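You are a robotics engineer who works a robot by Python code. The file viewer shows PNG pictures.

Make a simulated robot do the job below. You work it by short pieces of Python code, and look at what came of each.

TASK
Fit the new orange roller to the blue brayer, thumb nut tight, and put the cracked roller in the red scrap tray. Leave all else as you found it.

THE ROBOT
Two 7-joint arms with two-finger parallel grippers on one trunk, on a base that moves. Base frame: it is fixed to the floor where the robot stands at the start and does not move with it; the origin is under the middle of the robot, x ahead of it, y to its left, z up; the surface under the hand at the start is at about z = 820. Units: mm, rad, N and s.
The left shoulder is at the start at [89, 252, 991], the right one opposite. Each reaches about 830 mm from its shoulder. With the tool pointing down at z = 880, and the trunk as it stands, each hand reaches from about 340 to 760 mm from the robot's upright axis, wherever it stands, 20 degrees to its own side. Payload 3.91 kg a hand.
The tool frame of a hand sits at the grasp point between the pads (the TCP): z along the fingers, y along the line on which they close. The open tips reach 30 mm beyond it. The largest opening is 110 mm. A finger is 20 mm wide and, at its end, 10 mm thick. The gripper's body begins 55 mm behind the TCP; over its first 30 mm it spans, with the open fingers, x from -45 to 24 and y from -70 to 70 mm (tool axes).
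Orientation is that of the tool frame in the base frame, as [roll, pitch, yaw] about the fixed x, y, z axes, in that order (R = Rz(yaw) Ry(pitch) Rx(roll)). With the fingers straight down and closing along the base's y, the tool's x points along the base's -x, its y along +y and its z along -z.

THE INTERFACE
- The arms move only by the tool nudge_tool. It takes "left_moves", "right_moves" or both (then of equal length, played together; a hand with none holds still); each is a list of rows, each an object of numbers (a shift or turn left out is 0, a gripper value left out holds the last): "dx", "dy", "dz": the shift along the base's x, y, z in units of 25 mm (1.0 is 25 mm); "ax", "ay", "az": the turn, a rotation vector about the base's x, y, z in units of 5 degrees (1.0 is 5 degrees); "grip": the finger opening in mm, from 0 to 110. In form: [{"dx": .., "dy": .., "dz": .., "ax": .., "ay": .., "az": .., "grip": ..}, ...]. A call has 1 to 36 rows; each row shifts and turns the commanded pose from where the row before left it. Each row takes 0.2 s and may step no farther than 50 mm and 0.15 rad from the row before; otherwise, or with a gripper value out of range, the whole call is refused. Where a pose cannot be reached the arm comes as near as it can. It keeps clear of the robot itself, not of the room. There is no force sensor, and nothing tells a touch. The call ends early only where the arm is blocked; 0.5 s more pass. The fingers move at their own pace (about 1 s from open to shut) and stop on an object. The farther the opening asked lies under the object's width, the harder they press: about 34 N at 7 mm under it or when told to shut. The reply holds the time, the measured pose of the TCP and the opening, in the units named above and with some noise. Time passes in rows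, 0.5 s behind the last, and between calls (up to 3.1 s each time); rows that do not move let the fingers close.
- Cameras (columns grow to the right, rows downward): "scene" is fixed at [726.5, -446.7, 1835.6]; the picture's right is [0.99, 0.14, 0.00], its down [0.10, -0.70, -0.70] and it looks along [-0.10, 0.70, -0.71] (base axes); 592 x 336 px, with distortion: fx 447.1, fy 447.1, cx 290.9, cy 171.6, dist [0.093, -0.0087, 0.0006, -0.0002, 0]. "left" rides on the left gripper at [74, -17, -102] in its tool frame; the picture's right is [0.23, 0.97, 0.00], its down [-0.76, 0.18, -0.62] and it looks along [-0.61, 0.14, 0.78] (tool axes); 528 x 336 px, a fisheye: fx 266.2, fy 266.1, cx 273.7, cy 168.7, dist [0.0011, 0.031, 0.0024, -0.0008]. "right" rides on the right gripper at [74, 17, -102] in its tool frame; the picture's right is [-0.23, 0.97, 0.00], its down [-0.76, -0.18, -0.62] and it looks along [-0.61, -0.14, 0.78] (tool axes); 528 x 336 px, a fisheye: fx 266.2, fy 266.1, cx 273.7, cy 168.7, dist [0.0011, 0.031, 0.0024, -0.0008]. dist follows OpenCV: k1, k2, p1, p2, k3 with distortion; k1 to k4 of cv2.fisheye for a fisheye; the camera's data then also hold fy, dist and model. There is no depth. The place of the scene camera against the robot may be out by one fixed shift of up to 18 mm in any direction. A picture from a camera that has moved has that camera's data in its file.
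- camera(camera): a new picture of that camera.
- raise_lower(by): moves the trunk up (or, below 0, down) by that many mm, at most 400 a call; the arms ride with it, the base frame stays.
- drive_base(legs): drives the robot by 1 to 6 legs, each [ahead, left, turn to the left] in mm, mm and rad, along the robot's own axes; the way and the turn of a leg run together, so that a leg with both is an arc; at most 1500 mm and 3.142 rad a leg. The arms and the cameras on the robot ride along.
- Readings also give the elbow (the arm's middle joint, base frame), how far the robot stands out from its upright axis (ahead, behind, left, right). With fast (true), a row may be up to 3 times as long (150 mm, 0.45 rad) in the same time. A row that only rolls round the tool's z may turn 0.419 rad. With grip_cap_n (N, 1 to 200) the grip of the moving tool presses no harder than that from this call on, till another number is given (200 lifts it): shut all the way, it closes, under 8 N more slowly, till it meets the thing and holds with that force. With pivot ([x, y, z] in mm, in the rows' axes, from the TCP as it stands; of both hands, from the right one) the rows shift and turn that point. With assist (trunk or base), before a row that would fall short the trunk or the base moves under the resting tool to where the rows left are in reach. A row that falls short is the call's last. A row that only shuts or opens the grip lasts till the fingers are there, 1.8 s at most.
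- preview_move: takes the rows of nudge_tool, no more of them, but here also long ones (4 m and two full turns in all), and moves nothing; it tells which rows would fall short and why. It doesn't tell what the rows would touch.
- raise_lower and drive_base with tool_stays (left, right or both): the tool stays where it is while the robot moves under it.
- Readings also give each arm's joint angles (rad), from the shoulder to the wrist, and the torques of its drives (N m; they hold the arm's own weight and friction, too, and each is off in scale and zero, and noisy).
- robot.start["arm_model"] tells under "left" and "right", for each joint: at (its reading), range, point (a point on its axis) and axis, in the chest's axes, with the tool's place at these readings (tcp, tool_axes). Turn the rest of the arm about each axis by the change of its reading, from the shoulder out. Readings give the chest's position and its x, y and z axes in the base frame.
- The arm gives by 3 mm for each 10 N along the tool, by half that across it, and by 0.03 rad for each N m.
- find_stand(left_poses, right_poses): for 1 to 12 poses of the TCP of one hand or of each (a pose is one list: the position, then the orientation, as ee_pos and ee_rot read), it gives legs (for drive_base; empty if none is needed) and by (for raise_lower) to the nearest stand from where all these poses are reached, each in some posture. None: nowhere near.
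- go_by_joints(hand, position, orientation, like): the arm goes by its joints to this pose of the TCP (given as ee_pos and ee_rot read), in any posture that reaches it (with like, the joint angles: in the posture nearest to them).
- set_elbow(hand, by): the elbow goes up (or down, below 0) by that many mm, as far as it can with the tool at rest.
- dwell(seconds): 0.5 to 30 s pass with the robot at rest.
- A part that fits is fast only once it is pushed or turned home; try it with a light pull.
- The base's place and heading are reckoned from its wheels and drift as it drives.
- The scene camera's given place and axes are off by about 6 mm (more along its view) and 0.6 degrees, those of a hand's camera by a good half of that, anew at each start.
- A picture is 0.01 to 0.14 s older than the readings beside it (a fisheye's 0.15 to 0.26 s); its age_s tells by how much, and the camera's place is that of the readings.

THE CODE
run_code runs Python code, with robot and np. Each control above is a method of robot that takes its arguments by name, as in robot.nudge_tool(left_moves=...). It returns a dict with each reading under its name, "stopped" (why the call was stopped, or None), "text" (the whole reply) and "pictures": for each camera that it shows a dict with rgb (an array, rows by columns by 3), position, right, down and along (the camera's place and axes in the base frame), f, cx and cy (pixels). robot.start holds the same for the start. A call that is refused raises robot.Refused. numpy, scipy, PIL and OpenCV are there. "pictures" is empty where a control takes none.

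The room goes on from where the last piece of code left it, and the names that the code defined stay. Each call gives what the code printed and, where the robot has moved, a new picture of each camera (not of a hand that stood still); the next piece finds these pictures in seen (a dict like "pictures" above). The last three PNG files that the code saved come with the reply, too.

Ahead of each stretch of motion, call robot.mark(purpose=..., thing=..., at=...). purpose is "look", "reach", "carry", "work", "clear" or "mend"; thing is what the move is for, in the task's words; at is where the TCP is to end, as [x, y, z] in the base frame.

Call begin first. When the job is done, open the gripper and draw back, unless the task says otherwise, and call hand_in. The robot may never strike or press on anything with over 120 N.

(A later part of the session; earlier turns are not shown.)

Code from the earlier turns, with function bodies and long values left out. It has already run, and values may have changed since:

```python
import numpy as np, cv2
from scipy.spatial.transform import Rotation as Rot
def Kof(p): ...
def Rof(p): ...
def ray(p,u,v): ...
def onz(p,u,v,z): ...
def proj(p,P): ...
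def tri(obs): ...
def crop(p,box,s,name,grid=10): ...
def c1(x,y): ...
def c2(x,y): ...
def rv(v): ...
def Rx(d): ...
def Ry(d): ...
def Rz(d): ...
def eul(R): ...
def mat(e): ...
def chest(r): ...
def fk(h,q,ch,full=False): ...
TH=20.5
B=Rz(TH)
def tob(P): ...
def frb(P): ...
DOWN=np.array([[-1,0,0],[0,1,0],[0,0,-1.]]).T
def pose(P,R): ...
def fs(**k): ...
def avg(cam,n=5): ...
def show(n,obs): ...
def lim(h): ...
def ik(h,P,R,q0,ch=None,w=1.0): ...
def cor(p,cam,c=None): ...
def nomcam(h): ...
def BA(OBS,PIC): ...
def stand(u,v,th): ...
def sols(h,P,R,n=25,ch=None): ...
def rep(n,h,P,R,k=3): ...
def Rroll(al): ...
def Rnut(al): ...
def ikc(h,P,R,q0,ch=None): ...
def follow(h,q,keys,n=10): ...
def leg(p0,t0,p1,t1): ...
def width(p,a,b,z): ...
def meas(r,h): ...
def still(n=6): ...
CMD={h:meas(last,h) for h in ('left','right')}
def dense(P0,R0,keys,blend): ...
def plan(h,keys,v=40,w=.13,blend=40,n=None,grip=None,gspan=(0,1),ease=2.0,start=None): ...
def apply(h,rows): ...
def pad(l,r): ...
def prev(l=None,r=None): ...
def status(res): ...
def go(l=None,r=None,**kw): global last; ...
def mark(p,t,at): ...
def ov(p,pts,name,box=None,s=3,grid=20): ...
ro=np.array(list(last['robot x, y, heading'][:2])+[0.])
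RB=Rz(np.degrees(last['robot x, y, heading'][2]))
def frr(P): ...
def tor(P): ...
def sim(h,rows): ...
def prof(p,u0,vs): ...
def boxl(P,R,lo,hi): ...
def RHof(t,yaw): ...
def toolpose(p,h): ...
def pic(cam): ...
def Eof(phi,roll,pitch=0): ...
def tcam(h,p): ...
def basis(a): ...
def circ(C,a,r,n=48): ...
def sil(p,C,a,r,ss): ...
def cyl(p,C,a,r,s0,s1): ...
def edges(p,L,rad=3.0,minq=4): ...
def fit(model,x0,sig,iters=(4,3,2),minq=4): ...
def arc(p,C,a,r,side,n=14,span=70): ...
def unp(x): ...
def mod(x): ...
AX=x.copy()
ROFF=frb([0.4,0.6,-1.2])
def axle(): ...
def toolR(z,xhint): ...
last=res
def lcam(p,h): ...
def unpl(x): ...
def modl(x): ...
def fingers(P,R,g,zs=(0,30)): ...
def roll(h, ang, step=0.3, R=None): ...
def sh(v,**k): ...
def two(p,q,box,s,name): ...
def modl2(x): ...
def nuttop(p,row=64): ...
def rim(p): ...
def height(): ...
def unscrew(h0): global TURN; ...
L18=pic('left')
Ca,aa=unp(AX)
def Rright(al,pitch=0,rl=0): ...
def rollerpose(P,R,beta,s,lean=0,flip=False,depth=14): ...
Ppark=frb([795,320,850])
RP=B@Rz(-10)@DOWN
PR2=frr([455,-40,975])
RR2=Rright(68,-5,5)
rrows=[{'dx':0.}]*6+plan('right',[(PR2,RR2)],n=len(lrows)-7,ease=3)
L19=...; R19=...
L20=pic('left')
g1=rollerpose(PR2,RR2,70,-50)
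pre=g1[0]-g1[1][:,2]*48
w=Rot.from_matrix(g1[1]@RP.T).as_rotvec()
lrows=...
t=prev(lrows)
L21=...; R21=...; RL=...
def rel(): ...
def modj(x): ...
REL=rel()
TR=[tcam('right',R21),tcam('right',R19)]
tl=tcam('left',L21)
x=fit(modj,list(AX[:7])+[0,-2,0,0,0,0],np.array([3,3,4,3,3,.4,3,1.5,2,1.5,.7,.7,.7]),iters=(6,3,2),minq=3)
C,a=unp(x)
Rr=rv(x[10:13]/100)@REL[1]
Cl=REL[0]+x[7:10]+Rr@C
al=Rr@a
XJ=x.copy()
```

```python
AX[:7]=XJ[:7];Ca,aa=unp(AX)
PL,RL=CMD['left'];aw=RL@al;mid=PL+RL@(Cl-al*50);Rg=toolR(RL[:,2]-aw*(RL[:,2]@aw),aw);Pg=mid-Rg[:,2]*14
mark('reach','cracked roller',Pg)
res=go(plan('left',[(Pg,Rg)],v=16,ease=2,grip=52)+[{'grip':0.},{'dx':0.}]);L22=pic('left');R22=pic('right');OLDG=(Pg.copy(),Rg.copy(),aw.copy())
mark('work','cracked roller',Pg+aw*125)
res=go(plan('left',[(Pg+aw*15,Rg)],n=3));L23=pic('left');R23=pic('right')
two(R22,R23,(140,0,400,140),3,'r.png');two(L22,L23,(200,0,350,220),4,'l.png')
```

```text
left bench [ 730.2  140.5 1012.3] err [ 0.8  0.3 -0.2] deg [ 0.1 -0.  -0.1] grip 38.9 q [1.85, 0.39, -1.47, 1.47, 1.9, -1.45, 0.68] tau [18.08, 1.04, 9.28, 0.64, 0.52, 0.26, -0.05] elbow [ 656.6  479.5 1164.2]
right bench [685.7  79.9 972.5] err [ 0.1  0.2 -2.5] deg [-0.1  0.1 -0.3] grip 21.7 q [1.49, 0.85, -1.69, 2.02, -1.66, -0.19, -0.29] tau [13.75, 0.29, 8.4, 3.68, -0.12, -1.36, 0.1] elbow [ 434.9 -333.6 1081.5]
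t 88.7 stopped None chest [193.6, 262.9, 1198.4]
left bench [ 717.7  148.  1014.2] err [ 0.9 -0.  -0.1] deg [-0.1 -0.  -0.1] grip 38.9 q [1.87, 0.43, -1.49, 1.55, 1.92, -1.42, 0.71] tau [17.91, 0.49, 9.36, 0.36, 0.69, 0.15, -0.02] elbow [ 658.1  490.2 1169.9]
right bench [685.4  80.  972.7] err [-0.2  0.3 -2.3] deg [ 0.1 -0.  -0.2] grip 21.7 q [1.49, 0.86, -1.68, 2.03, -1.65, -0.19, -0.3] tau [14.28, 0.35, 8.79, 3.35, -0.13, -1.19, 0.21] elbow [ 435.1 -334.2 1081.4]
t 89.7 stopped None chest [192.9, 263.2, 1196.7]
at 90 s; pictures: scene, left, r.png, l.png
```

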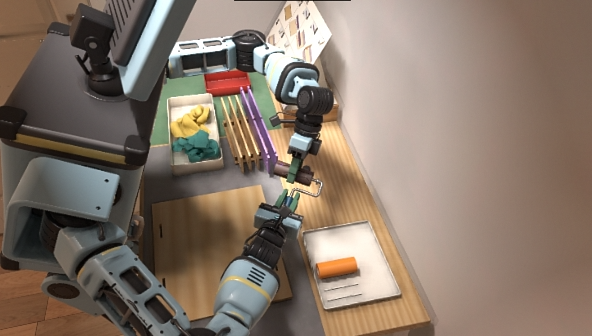

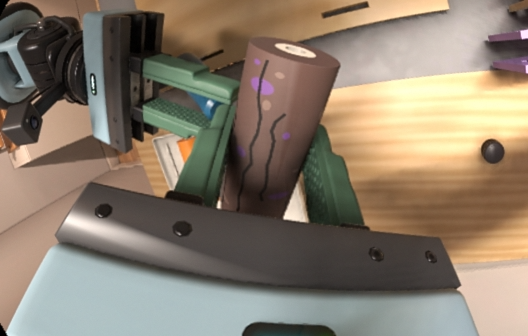

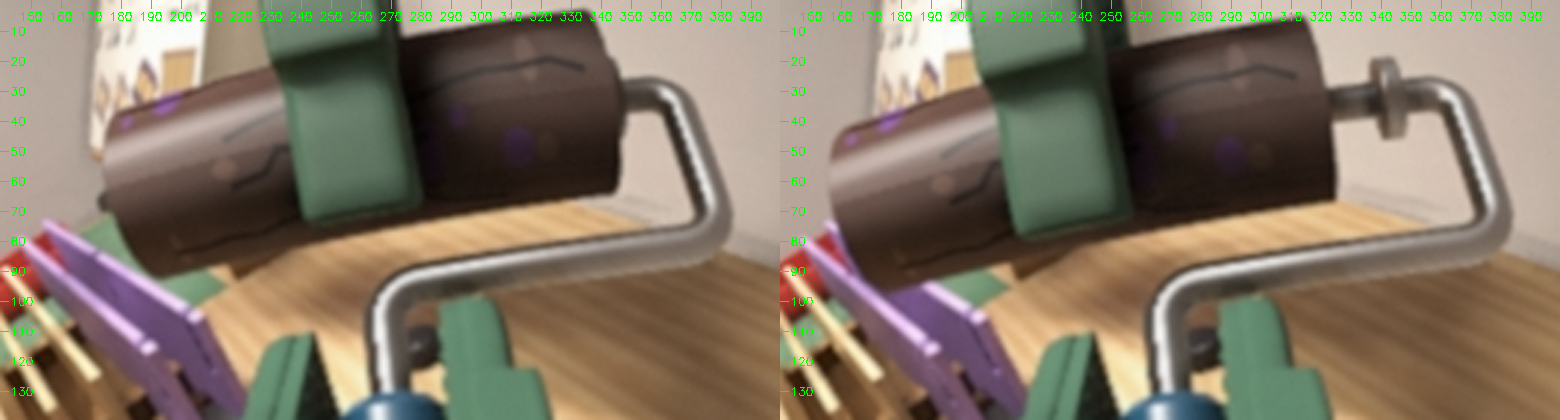

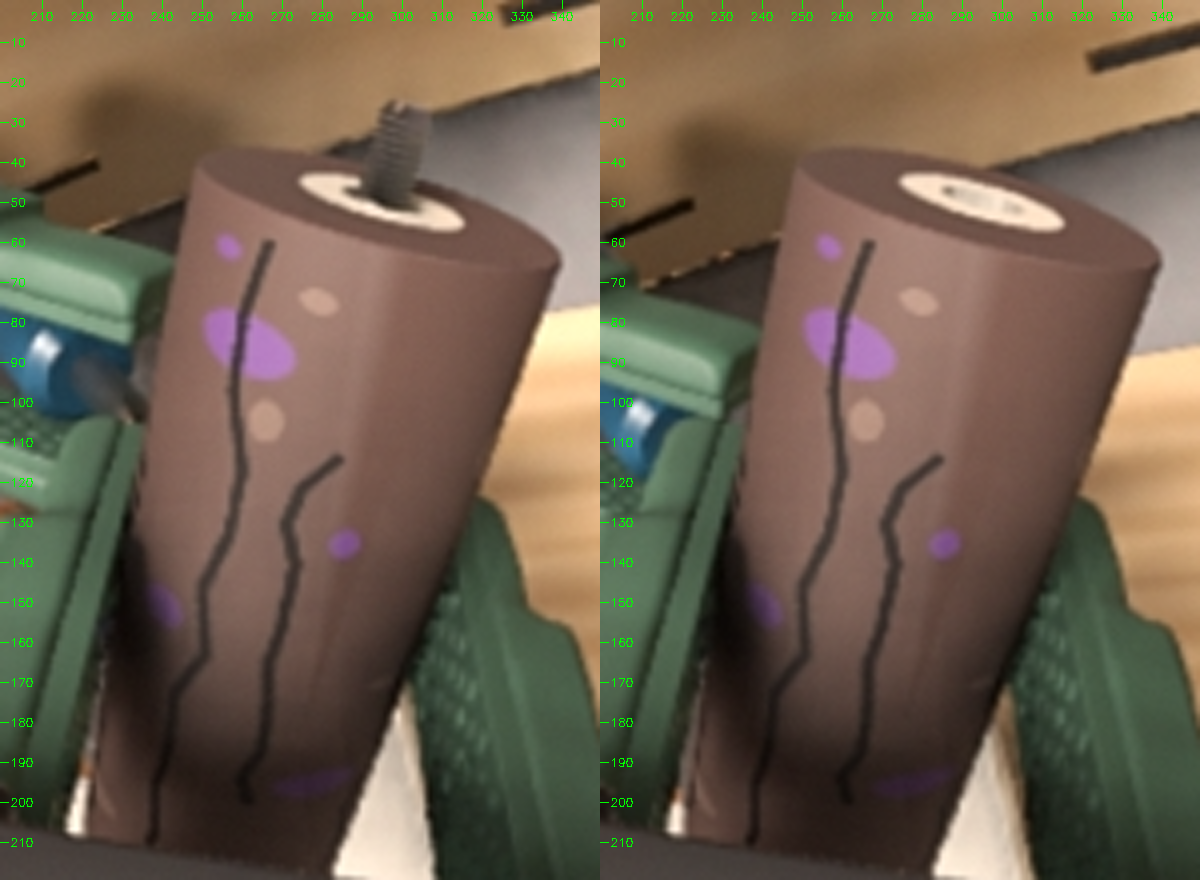

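```python
Ptray=frb([596,830,858]);RT=B@DOWN
w=Rot.from_matrix(RT@Rg.T).as_rotvec()
rows1=plan('left',[(Pg+aw*122,Rg)],v=22,ease=1.5)
st1=sim('left',rows1)[-1]
rows2=plan('left',[(frb([590,300,1035]),rv(w*.3)@Rg),(frb([596,800,1020]),RT),(Ptray+[0,0,65],RT)],v=42,w=.13,blend=80,ease=2,start=st1)
t=prev(rows1+rows2)
if 'every row' in t:
    mark('work','cracked roller',st1[0]);res=go(rows1);L24=pic('left');R24=pic('right');crop(R24,(100,0,400,140),5,'r.png',10)
```

```text
26 0 every row is in reach
left bench [ 629.   204.7 1027.5] err [2.4 0.4 0.7] deg [-0.  0. -0.] grip 38.9 q [1.88, 0.66, -1.48, 2.0, 1.91, -1.36, 0.92] tau [16.24, 1.79, 9.32, 0.66, 0.56, 0.29, 0.02] elbow [ 631.   560.8 1177.9]
right bench [685.9  80.2 971.3] err [ 0.3  0.4 -3.7] deg [ 0.1 -0.  -0.2] grip 21.7 q [1.49, 0.85, -1.69, 2.03, -1.65, -0.19, -0.3] tau [12.96, 1.28, 7.75, 3.39, -0.05, -1.0, 0.2] elbow [ 435.3 -333.6 1084.9]
t 91.6 stopped None chest [193.5, 262.4, 1196.7]
at 92 s; pictures: scene, left, r.png
```

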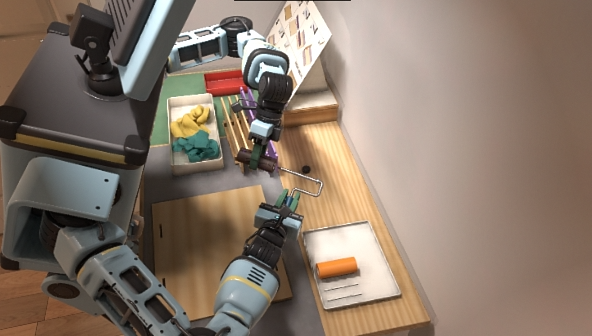

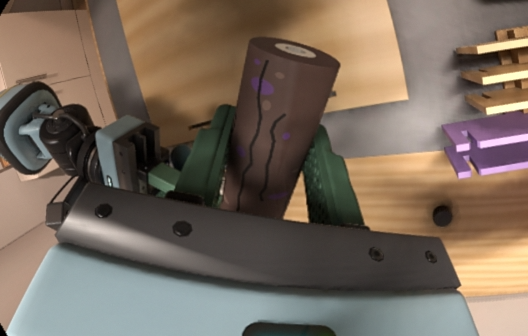

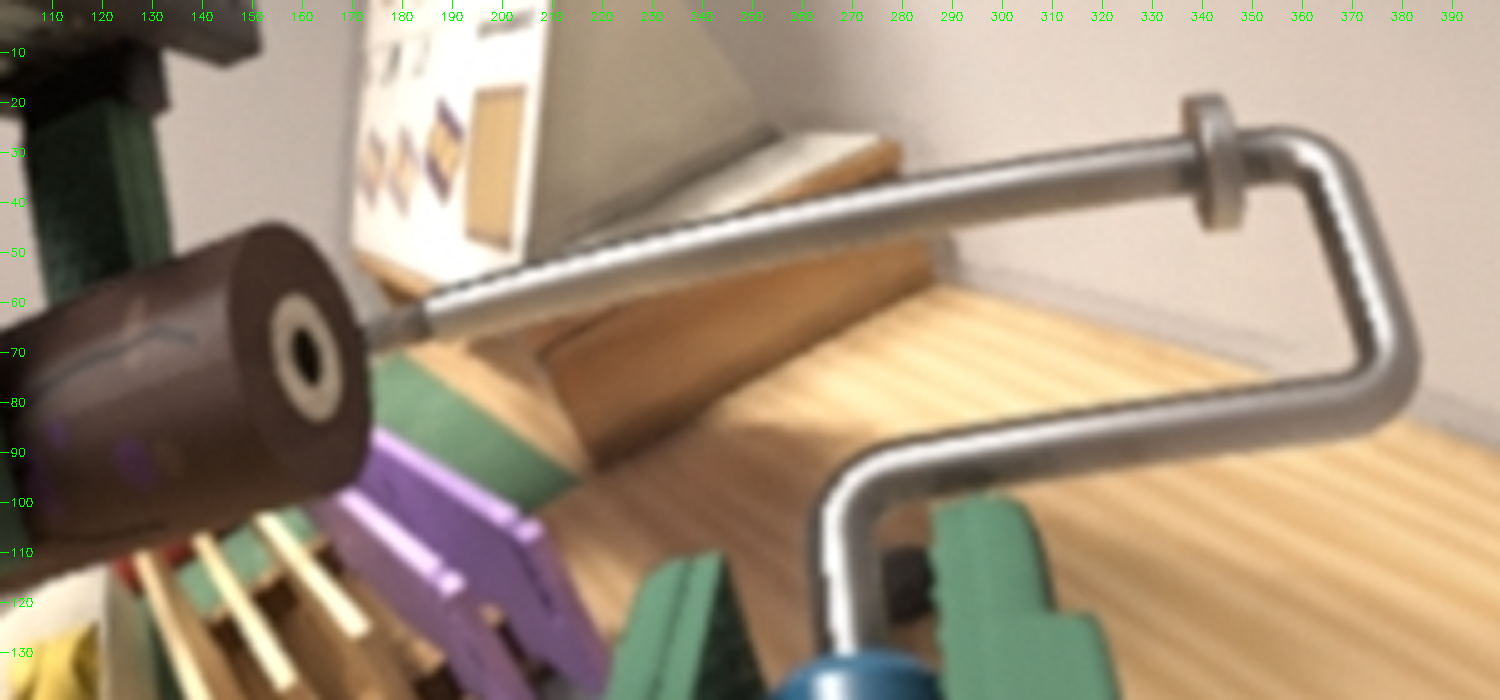

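```python
mark('carry','cracked roller',Ptray);res=go(rows2);L25=pic('left');S25=pic('scene')
crop(L25,(100,0,450,230),4,'l.png',10);crop(S25,(170,30,290,120),9,'s1.png',10);
```

```text
left bench [597.3 829.1 926.5] err [ 1.3 -0.9  3.5] deg [ 0.1  0.2 -0.1] grip 38.9 q [1.84, 1.87, -1.72, 1.59, 1.59, -1.33, -0.14] tau [2.55, 3.16, 8.94, -0.48, 0.06, 0.1, 0.02] elbow [ 307.8  757.9 1191.7]
right bench [685.8  80.1 971.4] err [ 0.2  0.4 -3.6] deg [ 0.1 -0.  -0.1] grip 21.7 q [1.5, 0.86, -1.69, 2.03, -1.64, -0.19, -0.31] tau [13.11, 0.68, 7.88, 3.65, -0.14, -1.05, 0.14] elbow [ 436.8 -333.8 1082.2]
t 95.9 stopped None chest [194.2, 262.6, 1196.7]
at 96 s; pictures: scene, left, l.png, s1.png
```

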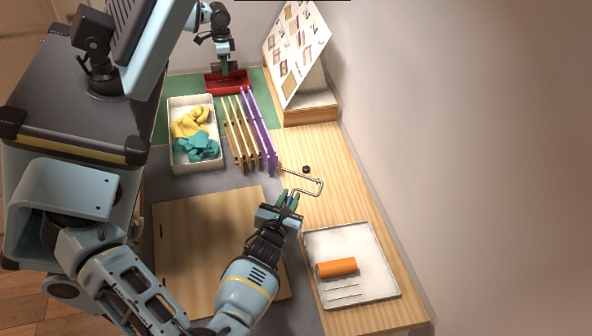

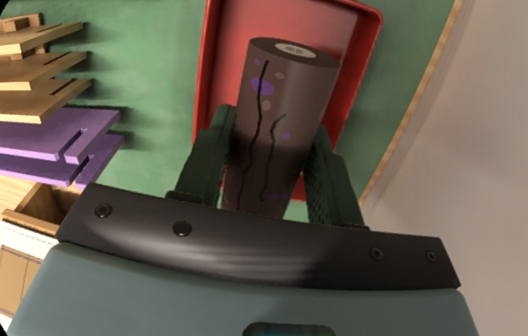

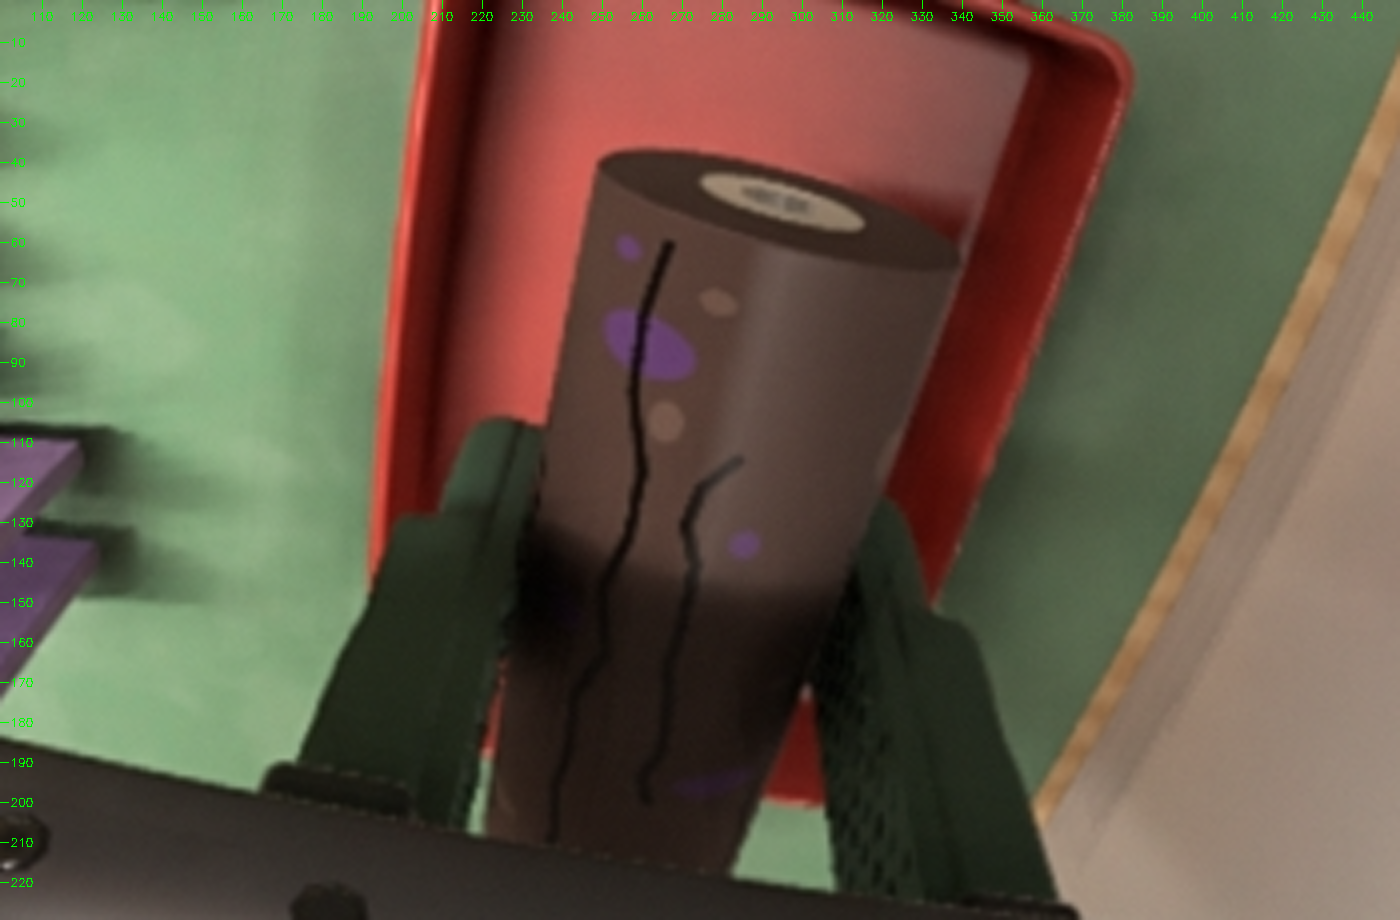

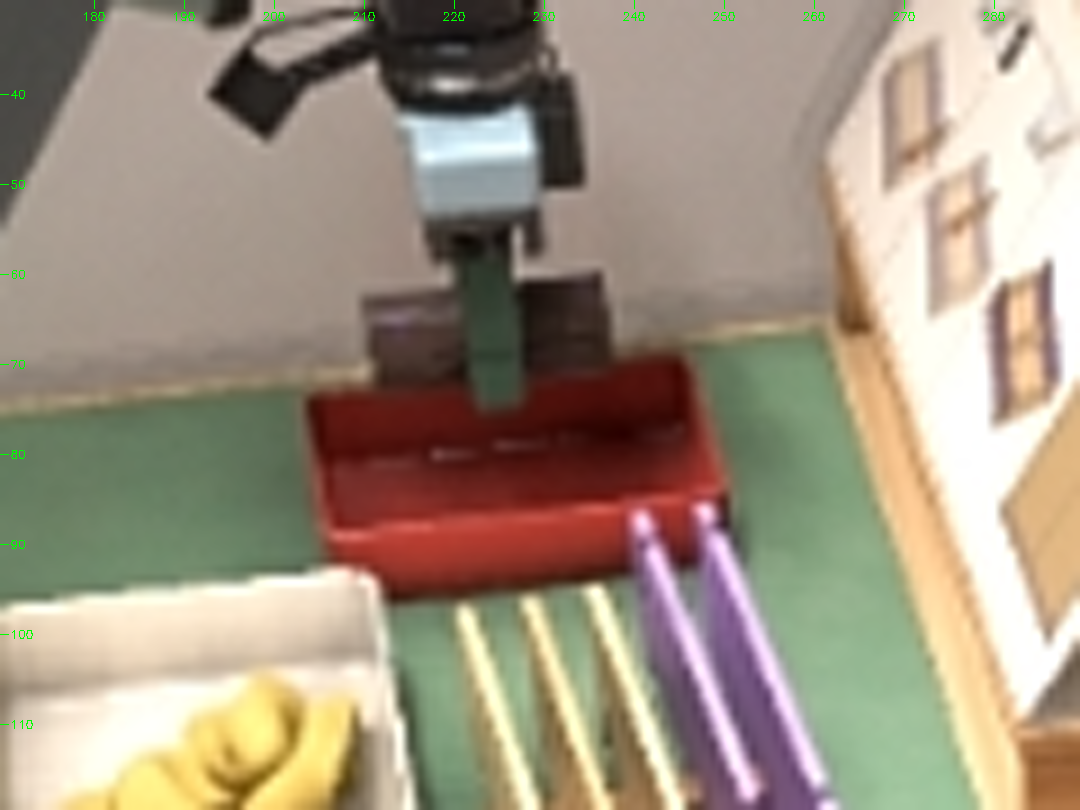

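```python
q=cor(L25,'left');Sc=cor(S25,'scene')
for n,uv,z in [('rim S',(207,3),857),('rim S',(193.5,140),857),('rim N',(380,25),857),('rim N',(335,147),857),('rim W',(345,3),857),('rim E',(298,200),857),('floor NW',(357,16),823),('floor S',(212,90),823)]: print(n,tob(onz(q,*uv,z)))
show('NW rim',[(q,381,12),(Sc,203.5,73.3)]);show('NW floor',[(q,357.5,15.5),(Sc,206.3,81)])
tl=tcam('left',L25)
def unx(x):
    a=np.array([1,x[3]/100,x[4]/100]);return np.array(x[:3]),a/np.linalg.norm(a)
def modh(x):
    C,a=unx(x);p=tl
    return [(p,L) for L in sil(p,C,a,20,np.linspace(-36,-3,10))]+[(p,arc(p,C,a,20,1)),(p,arc(p,C,a,20,-1)),(p,arc(p,C,a,9,1,10,85)),(p,arc(p,C,a,9,-1,10,85))]
x=fit(modh,[50,0,14,0,0],np.array([3,1,3,.5,2]));print(x.round(2).tolist());OLDH=x.copy()
```

```text
rim S [539.4 776.7 857. ]
rim S [641.7 778.7 857. ]
rim N [525.3 885.  857. ]
rim N [623.1 887.8 857. ]
rim W [519.7 858.4 857. ]
rim E [685.7 876.1 857. ]
floor NW [525.4 879.2 823. ]
floor S [612.3 783.6 823. ]
NW rim base [ 176.9 1005.   864.7] bench [517.7 879.4 864.7] [0.42, 0.42]
NW floor base [ 184.2 1005.2  830.5] bench [524.5 877.1 830.5] [0.28, 0.28]
n 70 med 0.18 sd [0.07, 0.07, 0.29, 0.27, 0.26]
[51.14, -0.26, 10.66, -0.23, 0.83]
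at 96 s; pictures: none, as the robot has not moved
```

```python
Ptray=frb([600,831,856])
mark('carry','cracked roller',Ptray)
res=go(plan('left',[(Ptray,RT)],v=18,ease=3));L26=pic('left')
crop(L26,(130,0,430,230),4,'l.png',10);
```

```text
left bench [600.9 833.1 856.6] err [0.9 2.1 0.6] deg [ 0.   0.2 -0.2] grip 38.9 q [1.82, 1.78, -1.92, 1.5, 1.64, -1.11, -0.16] tau [2.85, 4.35, 8.31, -0.62, 0.16, 0.11, 0.03] elbow [ 333.3  757.3 1183.6]
right bench [685.8  80.  971.4] err [ 0.2  0.2 -3.6] deg [ 0.  -0.  -0.2] grip 21.7 q [1.5, 0.86, -1.69, 2.04, -1.63, -0.19, -0.32] tau [13.56, 0.88, 7.91, 3.59, -0.17, -1.03, 0.19] elbow [ 434.9 -333.9 1079. ]
t 97.6 stopped None chest [195.4, 262.2, 1193.5]
at 98 s; pictures: scene, left, l.png
```

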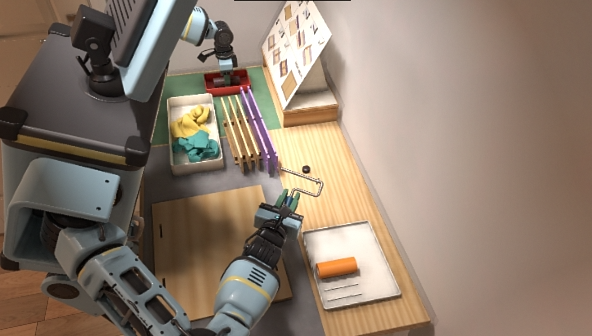

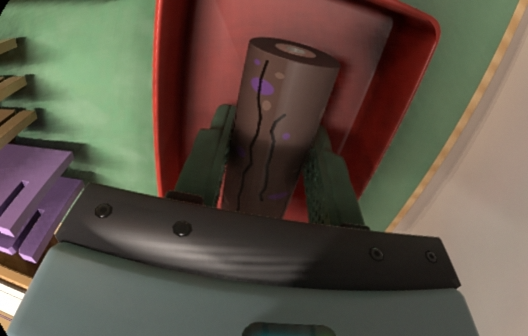

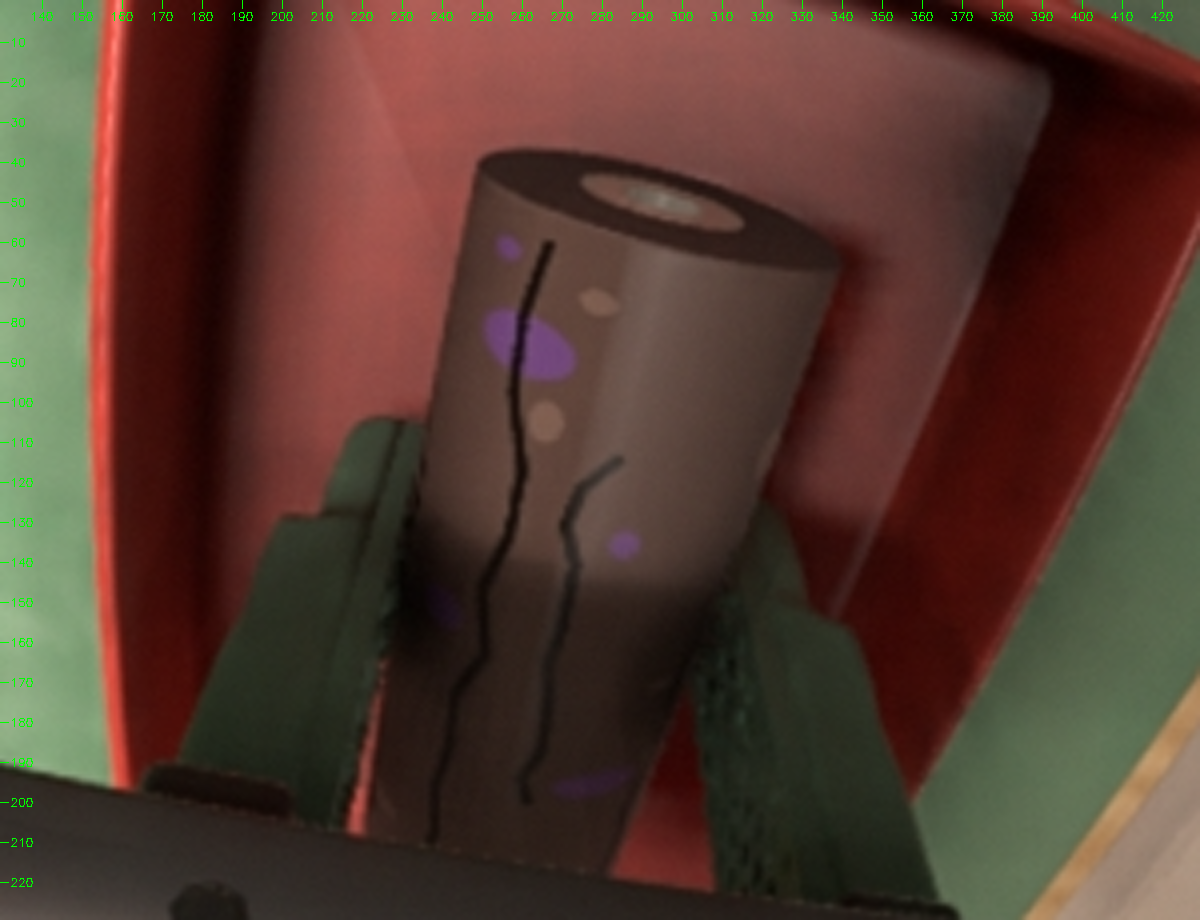

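```python
CHR=chest(last);qR=np.array(last['right_joint angles']);qL=np.array(last['left_joint angles'])
PR3=frr([345,-345,1000]);RR3=Rright(45,-5,5)
def Opose(ln,lx=0,s=27,d=12,u0=734.5,v0=-62.8,z0=842.5,yaw=0):
    R=B@Rz(yaw)@Rx(-lx)@Ry(-ln)@DOWN;return frb([u0,v0,z0])+B@Rz(yaw)@np.array([s,0,0])-R[:,2]*d,R
def lr(P,R,h='left',P0=None):
    P0,R0=P0 or CMD[h];a=np.degrees(Rot.from_matrix(R@R0.T).as_rotvec())/5;return sh(P-P0,ax=float(a[0]),ay=float(a[1]),az=float(a[2]))
for ln,lx in [(15,0),(20,0),(25,0),(20,5),(25,5)]:
    PO,RO=Opose(ln,lx)
    ks=[(frb([596,810,1030]),RT),(frb([620,300,1080]),RT),(PO+[0,0,120],RO),(PO,RO),(PO+frb([6,-8,0]),RO)]
    rows=[];p0=CMD['left']
    for k in ks: rows.append(lr(*k,P0=p0));p0=k
    print(ln,lx,end=' ');prev(rows,[lr(PR3,RR3,'right')])
follow('right',qR,[('aside',PR3,RR3)])
for Pp,al_ in [([455,-40,975],68),([420,-40,975],72),([410,-20,975],78)]:
    P=frr(Pp);R=Rright(al_,-5,3);follow('right',qR,[('ins',P,R)])
    follow('left',[2.04,0.51,-1.4,1.83,1.72,-1.76,-0.4],[('ins',*rollerpose(P,R,70,25+27,22,True,12)),('home',*rollerpose(P,R,70,-73,22,True,12))])
```

```text
15 0 5 1 left hand would fall short: row 3, 4, 5 (row 3: the arm would meet the robot's body; short by 30.0 mm and 0.017 rad; no clear posture reaches the last pose from here; it does with the base 0.0 mm ahead and -100.0 to the left and the trunk moved by -150.0; with assist the robot looks for a place from which the rows are in reach)
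20 0 5 1 left hand would fall short: row 3, 4, 5 (row 3: the arm would meet the robot's body; short by 24.0 mm and 0.017 rad; no clear posture reaches the last pose from here; it does with the base 0.0 mm ahead and -100.0 to the left and the trunk moved by -150.0; with assist the robot looks for a place from which the rows are in reach)
25 0 5 1 left hand would fall short: row 3, 4, 5 (row 3: the arm would meet the robot's body; short by 22.0 mm and 0.017 rad; no clear posture reaches the last pose from here; it does with the base -71.0 mm ahead and -71.0 to the left and the trunk moved by -150.0; with assist the robot looks for a place from which the rows are in reach)
20 5 5 1 left hand would fall short: row 3, 4, 5 (row 3: the arm would meet the robot's body; short by 7.0 mm and 0.0 rad; no clear posture reaches the last pose from here; it does with the base 100.0 mm ahead and 0.0 to the left and the trunk moved by -150.0; with assist the robot looks for a place from which the rows are in reach)
25 5 5 1 left hand would fall short: row 4, 5 (row 4: the arm would meet the robot's body; short by 77.0 mm and 0.0 rad; no clear posture reaches the last pose from here; it does with the base 100.0 mm ahead and 0.0 to the left and the trunk moved by -150.0; with assist the robot looks for a place from which the rows are in reach)
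   aside [ 571.2   -6.6 1000. ] [1.38, 1.84, -1.78, 2.28, -2.39, -0.6, 0.39] err 0.0 dq 0.12 elbow [ 282.3 -312.8 1213.7]
   ins [614.3 314.8 975. ] [1.49, 0.86, -1.67, 2.04, -1.62, -0.17, -0.36] err 0.0 dq 0.00 elbow [ 525.7 -162.3 1079.1]
   ins [ 536.1  406.4 1019.7] [1.7, 0.46, -1.29, 1.67, 2.01, -1.77, -2.31] err 0.0 dq 0.20 elbow [ 432.6  694.7 1120.6]
   home [ 658.6  383.8 1010. ] [1.84, 0.11, -1.43, 0.94, 2.01, -1.85, -2.7] err 0.0 dq 0.10 elbow [ 483.7  591.  1156.1]
   ins [580.1 307.4 975. ] [1.53, 0.89, -1.75, 2.12, -1.75, -0.19, -0.25] err 0.0 dq 0.01 elbow [ 522.5 -171.6 1088. ]
   ins [ 495.7  393.3 1019.7] [1.66, 0.51, -1.27, 1.86, 2.01, -1.67, -2.14] err 0.0 dq 0.18 elbow [ 419.3  709.9 1111.7]
   home [ 619.5  379.4 1010. ] [1.78, 0.25, -1.38, 1.25, 2.0, -1.76, -2.47] err 0.0 dq 0.07 elbow [ 468.2  633.8 1140.1]
   ins [566.1 324.8 975. ] [1.68, 0.82, -1.91, 2.08, -1.95, -0.27, -0.01] err 0.0 dq 0.05 elbow [ 546.  -148.1 1111.6]
   ins [ 473.2  401.4 1019.7] [1.64, 0.6, -1.25, 1.99, 2.0, -1.6, -2.02] err 0.0 dq 0.17 elbow [ 399.4  732.8 1109. ]
   home [ 597.9  400.5 1010. ] [1.74, 0.38, -1.33, 1.43, 2.0, -1.7, -2.33] err 0.0 dq 0.07 elbow [ 447.9  673.1 1129.9]
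at 98 s; pictures: scene
```

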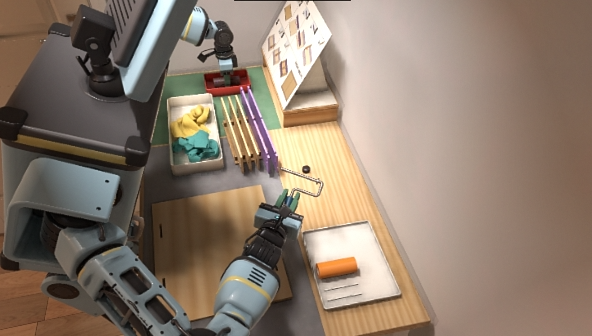

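```python
z=[{'dx':0.}]
Pt=frr([450,200,1000])
prev(z+[lr(frb([596,810,1030]),RT),lr(Pt,RT,P0=(frb([596,810,1030]),RT))],[lr(Pt,RR2,'right')])
PO,RO=Opose(20,0)
for PRx,RRx in [(frr([345,-500,1000]),Rright(10,-5,5)),(frr([400,-600,1100]),Rright(-10,-5,5))]:
    ks=[(frb([596,810,1030]),RT),(frb([620,300,1080]),RT),(PO+[0,0,120],RO),(PO,RO),(PO+frb([6,-8,0]),RO)]
    rows=[];p0=CMD['left']
    for k in ks: rows.append(lr(*k,P0=p0));p0=k
    prev(rows,[lr(PRx,RRx,'right')])
print(robot.find_stand(left_poses=[pose(PO,RO),pose(PO+[0,0,100],RO)])['text'])
```

```text
3 1 every row is in reach
5 1 left hand would fall short: row 3, 4, 5 (row 3: the arm would meet the robot's body; short by 23.0 mm and 0.017 rad; no clear posture reaches the last pose from here; it does with the base 0.0 mm ahead and -100.0 to the left and the trunk moved by -150.0; with assist the robot looks for a place from which the rows are in reach)
5 1 left hand would fall short: row 3, 4, 5 (row 3: the arm would meet the robot's body; short by 25.0 mm and 0.017 rad; no clear posture reaches the last pose from here; it does with the base 0.0 mm ahead and -100.0 to the left and the trunk moved by -150.0; with assist the robot looks for a place from which the rows are in reach)
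legs: [[-75.0, -75.0, 0.0], [0.0, 0.0, -0.524]]
by: 0.0
at 98 s; pictures: scene
```

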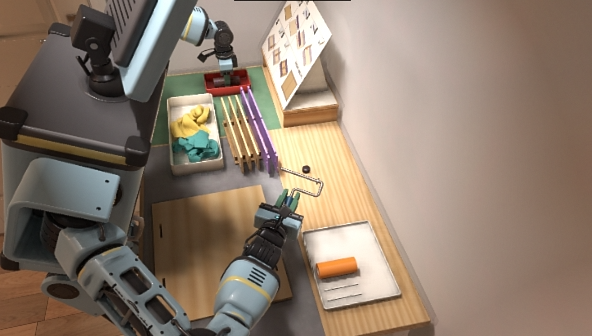

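```python
PR3=frr([440,-385,995]);RR3=Rright(38,-5,5)
follow('right',qR,[('aside',PR3,RR3)])
mark('clear','cracked roller',Ptray+[0,0,100])
res=go([sh([0,0,-1.0],grip=54.),{'dx':0.},{'dx':0.}])
Pm=frb([665,230,1040]);Rm=rv(Rot.from_matrix(RO@RT.T).as_rotvec()*.5)@RT
lrows=plan('left',[(frb([600,831,935]),RT),(frb([600,790,1015]),RT),(Pm,Rm)],v=44,w=.13,blend=70,ease=2.5)
rrows=plan('right',[(PR3,RR3)],n=len(lrows)-5,ease=3)
t=prev(lrows[:-4],rrows)
if 'every row' in t:
    mark('reach','new orange roller',PO);res=go(lrows,rrows)
    rows=[lr(PO+[0,0,70],RO),sh([0,0,-70]),sh(frb([6,-8,0]))];prev(rows)
```

```text
aside [672.5 -25.6 995. ] [1.57, 1.67, -1.81, 2.05, -2.28, -0.51, 0.45] err 0.0 dq 0.10 elbow [ 332.3 -307.8 1180.6]
left bench [601.  832.2 855.7] err [1.  1.2 0.7] deg [ 0.   0.2 -0.2] grip 54.4 q [1.81, 1.78, -1.92, 1.5, 1.64, -1.1, -0.16] tau [3.69, 4.25, 7.92, -0.82, 0.14, 0.15, -0.03] elbow [ 335.8  757.  1180.8]
right bench [685.7  80.2 971.3] err [ 0.1  0.5 -3.7] deg [ 0.1 -0.  -0.1] grip 21.7 q [1.5, 0.86, -1.69, 2.04, -1.63, -0.19, -0.32] tau [13.46, 0.61, 8.21, 3.48, -0.12, -1.03, 0.12] elbow [ 434.9 -333.9 1079. ]
t 98.3 stopped None chest [195.3, 262.3, 1193.5]
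16 15 every row is in reach
left bench [ 665.8  231.  1037.8] err [ 0.8  1.  -2.2] deg [ 0.2 -0.3 -0.2] grip 54.4 q [2.0, 0.58, -1.52, 2.13, 1.49, -1.64, 1.68] tau [15.4, 1.83, 8.22, -0.69, -0.1, 0.07, 0.06] elbow [ 643.8  538.1 1209.8]
right bench [ 620.8 -259.8  994.3] err [-0.1 -0.3 -0.7] deg [ 0.   0.2 -0.2] grip 21.7 q [1.52, 1.66, -1.78, 2.04, -2.27, -0.51, 0.44] tau [5.12, 4.27, 7.46, 1.26, 0.14, -1.08, 0.15] elbow [ 206.2 -400.3 1186.1]
t 102.7 stopped None chest [193.6, 262.2, 1195.7]
3 0 left hand would fall short: row 1, 2, 3 (row 1: the arm would meet the robot's body; short by 24.0 mm and 0.017 rad; no clear posture reaches the last pose from here; it does with the base 0.0 mm ahead and -100.0 to the left; it does with the tool turned by [-0.454, -0.175, -0.175] rad about the base axes; with assist the robot looks for a place from which the rows are in reach)
at 103 s; pictures: scene, right, left
```

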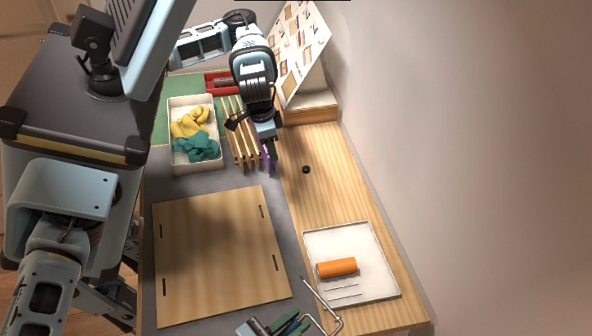

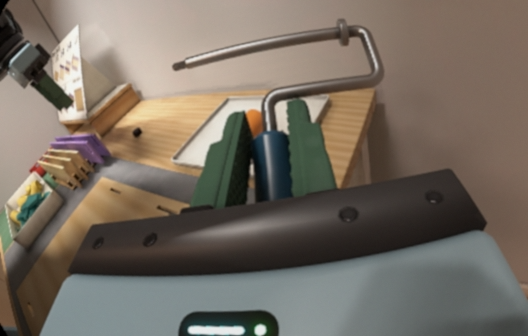

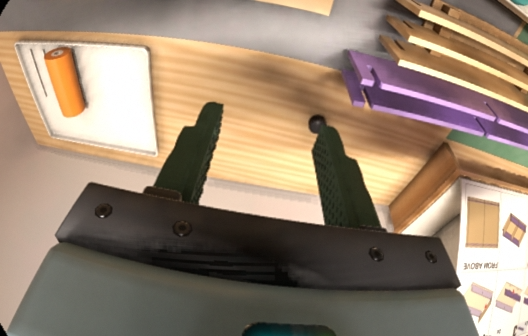

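```python
cur=np.array(last['robot x, y, heading']);print(tob([cur[0],cur[1],0]),np.degrees(cur[2])-TH)
def equiv(sd):
    o=frb([sd[0],sd[1],0]);Rn=Rz(sd[2]+TH);Q=Rz(np.degrees(cur[2]))@Rn.T;oc=np.array([cur[0],cur[1],0])
    return lambda P,R:(oc+Q@(P-o),Q@R)
def chain(h,ks):
    rows=[];p0=CMD[h]
    for k in ks: rows.append(lr(*k,P0=p0));p0=k
    return rows
for sd in [(243,150,-9),(243,130,-9),(243,150,-13),(240,175,-17),(238,170,-21),(243,135,-12)]:
    e=equiv(sd);print(sd)
    for ln in (10,20):
        PO,RO=Opose(ln,0)
        t=robot.preview_move(left_moves=chain('left',[e(PO+[0,0,70],RO),e(PO,RO),e(PO+frb([8,-12,0]),RO)]))['text'];print('   O',ln,t[:120])
    for v in (180,205):
        Pl=frb([806,v,848]);t=robot.preview_move(right_moves=chain('right',[e(Pl+[0,0,40],RHof(55,0)),e(Pl,RHof(55,0))]))['text'];print('   H',v,t[:120])
```

```text
[241.1 185.    0. ] -8.295998963713465
(243, 150, -9)
   O 10 left hand would fall short: row 3 (row 3: the arm would meet the robot's body; short by 14.0 mm and 0.0 rad; the last po
   O 20 left hand would fall short: row 3 (row 3: the arm would meet the robot's body; short by 4.0 mm and 0.0 rad; the last pos
   H 180 every row is in reach
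   H 205 every row is in reach
(243, 130, -9)
   O 10 every row is in reach
   O 20 every row is in reach
   H 180 every row is in reach
   H 205 every row is in reach
(243, 150, -13)
   O 10 every row is in reach
   O 20 every row is in reach
   H 180 every row is in reach
   H 205 right hand would fall short: row 2 (row 2: the arm would meet the robot's body; short by 10.0 mm and 0.0 rad; another po
(240, 175, -17)
   O 10 every row is in reach
   O 20 every row is in reach
   H 180 right hand would fall short: row 2 (row 2: the arm would meet the robot's body; short by 27.0 mm and 0.0 rad; the last p
   H 205 right hand would fall short: row 1, 2 (row 1: the arm would meet the robot's body; short by 12.0 mm and 0.035 rad; the l
(238, 170, -21)
   O 10 every row is in reach
   O 20 every row is in reach
   H 180 right hand would fall short: row 1, 2 (row 1: the arm would meet the robot's body; short by 28.0 mm and 0.07 rad; the la
   H 205 right hand would fall short: row 1, 2 (row 1: the arm would meet the robot's body; short by 43.0 mm and 0.087 rad; the l
(243, 135, -12)
   O 10 every row is in reach
   O 20 every row is in reach
   H 180 every row is in reach
   H 205 right hand would fall short: row 2 (row 2: the arm would meet the robot's body; short by 17.0 mm and 0.0 rad; another po
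at 103 s; pictures: scene
```

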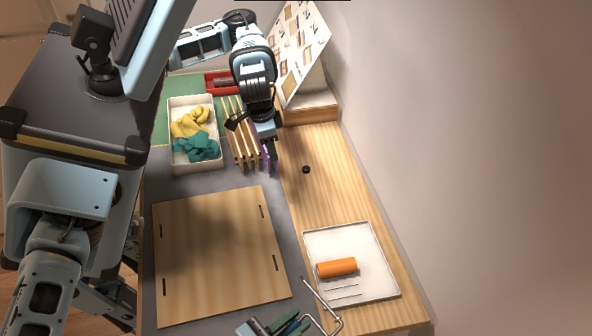

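```python
def fs2(**k):
    r=robot.find_stand(**k);legs=r.get('legs')
    if legs is None: return r['text']
    x,y,t=cur
    for a,l,w in legs: x+=a*np.cos(t)-l*np.sin(t); y+=a*np.sin(t)+l*np.cos(t); t+=w
    return (tob([x,y,0])[:2],round(np.degrees(t)-TH,1),r.get('by'))
PO,RO=Opose(20,0)
print(fs2(left_poses=[pose(PO,RO)]))
print(fs2(left_poses=[pose(PO,RO)],right_poses=[pose(frb([806,180,848]),RHof(55,0))]))
for v in (0,-30,-60,-90):
    print(v,fs2(left_poses=[pose(frb([640,v-40,900]),B@DOWN)],right_poses=[pose(frb([640,v+200,900]),B@DOWN)]))
R27=pic('right');S27=pic('scene');crop(R27,(300,60,420,200),7,'r.png',10);crop(S27,(60,180,200,336),6,'s1.png',10);crop(S27,(370,290,450,336),10,'a.png',10);
```

```text
(array([156.1, 121.6]), np.float64(-38.3), 0.0)
(array([ 610.7, -399.5]), np.float64(81.7), 0.0)
0 legs: None
by: None
-30 legs: None
by: None
-60 (array([ 610.7, -399.5]), np.float64(81.7), 0.0)
-90 (array([ 610.7, -399.5]), np.float64(81.7), 0.0)
at 103 s; pictures: scene, r.png, s1.png, a.png
```

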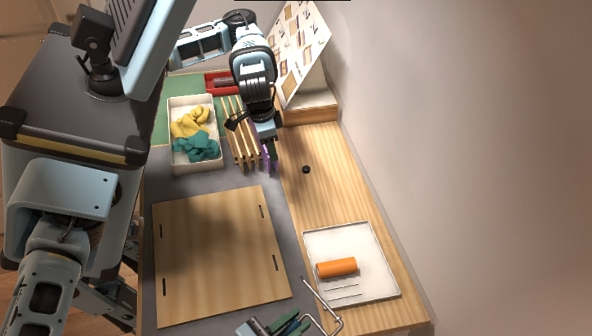

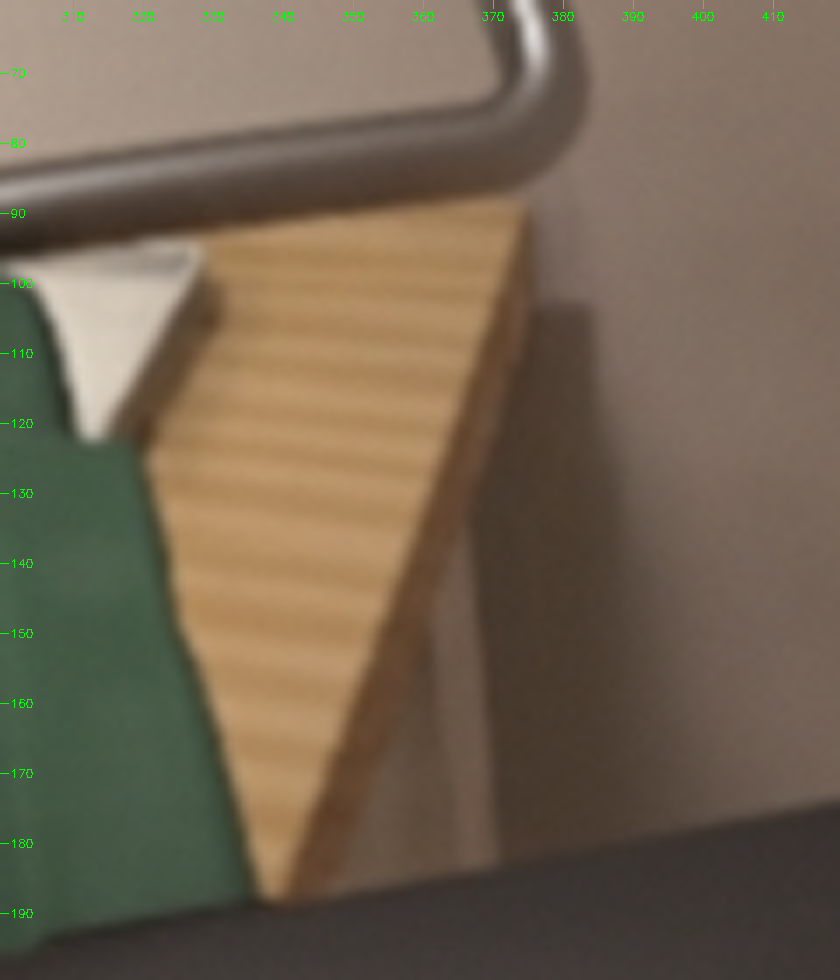

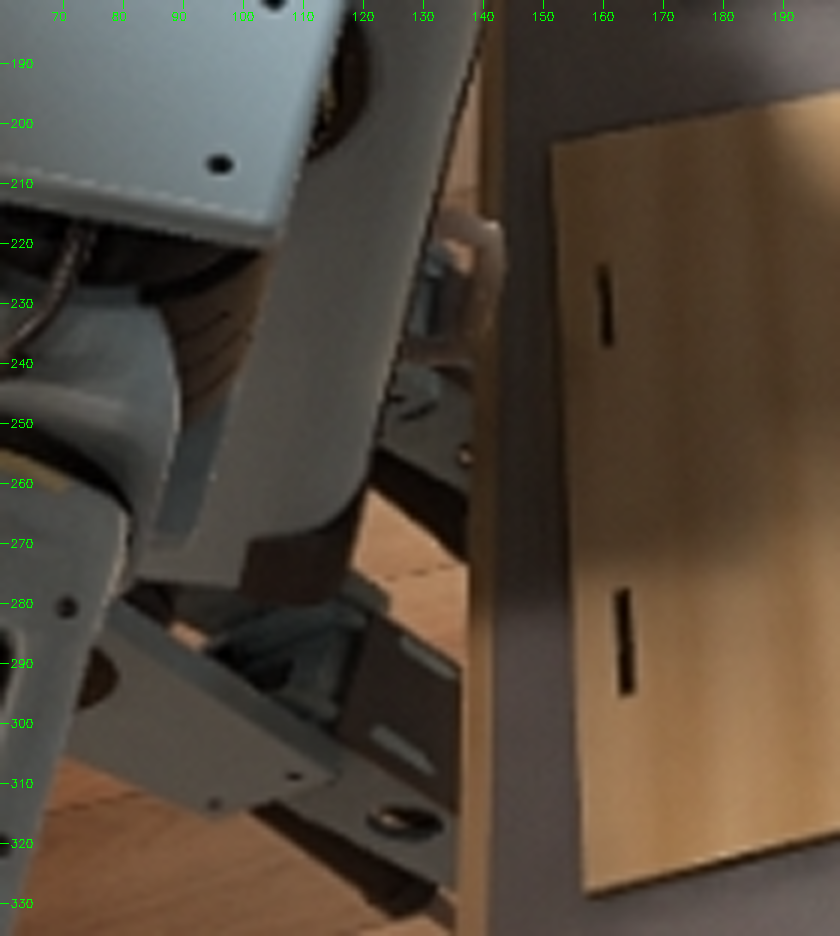

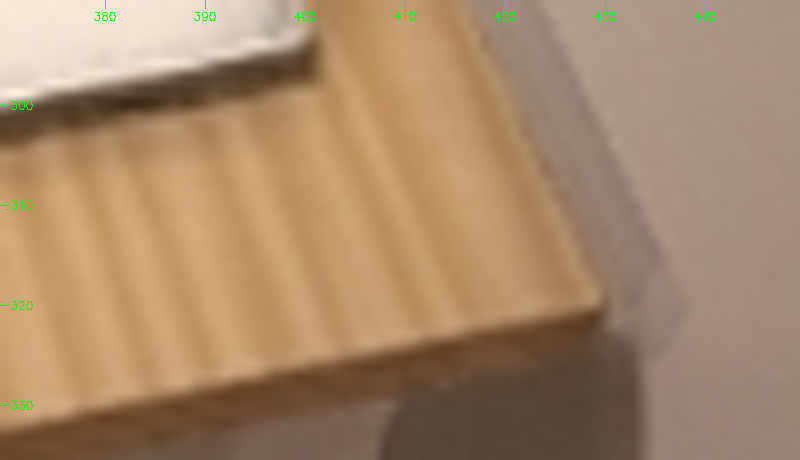

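```python
for y in (-760,-800,-840,-880,-920):
    print(y,fs2(right_poses=[pose(frr([50,y,1000]),RB@DOWN)]), fs2(right_poses=[pose(frr([200,y,1000]),RB@DOWN)],left_poses=[pose(frr([450,252,1000]),RB@DOWN)]))
```

```text
-760 (array([241.1, 185. ]), np.float64(-8.3), 0.0) (array([156.1, 121.6]), np.float64(-8.3), 0.0)
-800 (array([156.1, 121.6]), np.float64(-8.3), 0.0) (array([156.1, 121.6]), np.float64(-8.3), 0.0)
-840 (array([156.1, 121.6]), np.float64(-8.3), 0.0) (array([156.1, 121.6]), np.float64(-8.3), 0.0)
-880 (array([71.1, 58.2]), np.float64(-8.3), 0.0) (array([ 60.3, -16. ]), np.float64(-23.3), -100.0)
-920 (array([ 60.3, -16. ]), np.float64(-8.3), 0.0) (array([ 60.3, -16. ]), np.float64(-23.3), -100.0)
at 103 s; pictures: scene
```

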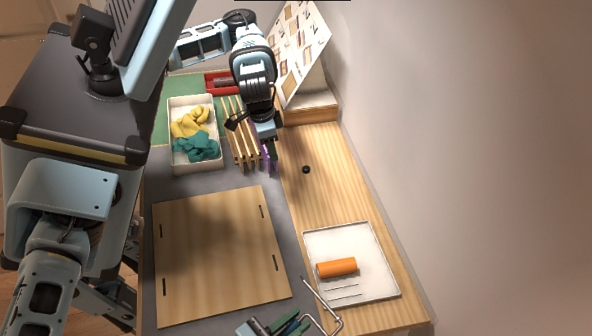

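```python
lg=leg(np.array([cur[0],cur[1],0]),np.degrees(cur[2]),frb([243,145,0]),TH-11);print(lg)
mark('reach','new orange roller',PO)
before={h:(tor(CMD[h][0]),RB.T@CMD[h][1]) for h in CMD};b0=(ro.copy(),RB.copy())
res=robot.drive_base(legs=[lg]);last=res;print(res['stopped'],res['robot x, y, heading'])
cur=np.array(res['robot x, y, heading']);ro=np.array([cur[0],cur[1],0]);RB=Rz(np.degrees(cur[2]));print(tob(ro),np.degrees(cur[2])-TH)
for h in CMD: CMD[h]=(frr(before[h][0]),RB@before[h][1])
status(res)
L28=pic('left');crop(L28,(10,25,190,175),7,'l.png',10)
for ln in (12,20):
    PO,RO=Opose(ln,0);prev(chain('left',[(PO+[0,0,70],RO),(PO,RO),(PO+frb([5,-6,0]),RO)]))
```

```text
[8.525662986885123, -39.08975308790942, -0.04719372106053869]
None [178.3, 221.4, 0.164]
[244.5 144.9   0. ] -11.103492159854499
left bench [ 669.4  169.  1038.9] err [-0.7 -0.2 -1.1] deg [ 0.1 -0.3 -0.2] grip 54.4 q [2.0, 0.58, -1.52, 2.13, 1.49, -1.64, 1.68] tau [14.65, 1.07, 8.53, -0.55, -0.02, 0.02, 0.02] elbow [ 660.3  478.5 1209.8]
right bench [ 600.6 -318.2  993.2] err [-1.6 -0.6 -1.8] deg [ 0.   0.1 -0.2] grip 21.7 q [1.52, 1.66, -1.78, 2.04, -2.27, -0.51, 0.44] tau [5.17, 4.34, 7.49, 1.72, 0.12, -1.19, 0.18] elbow [ 180.2 -441.5 1180.4]
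t 104.1 stopped None chest [209.3, 223.7, 1196.2]
3 0 every row is in reach
3 0 every row is in reach
at 104 s; pictures: scene, right, left, l.png
```

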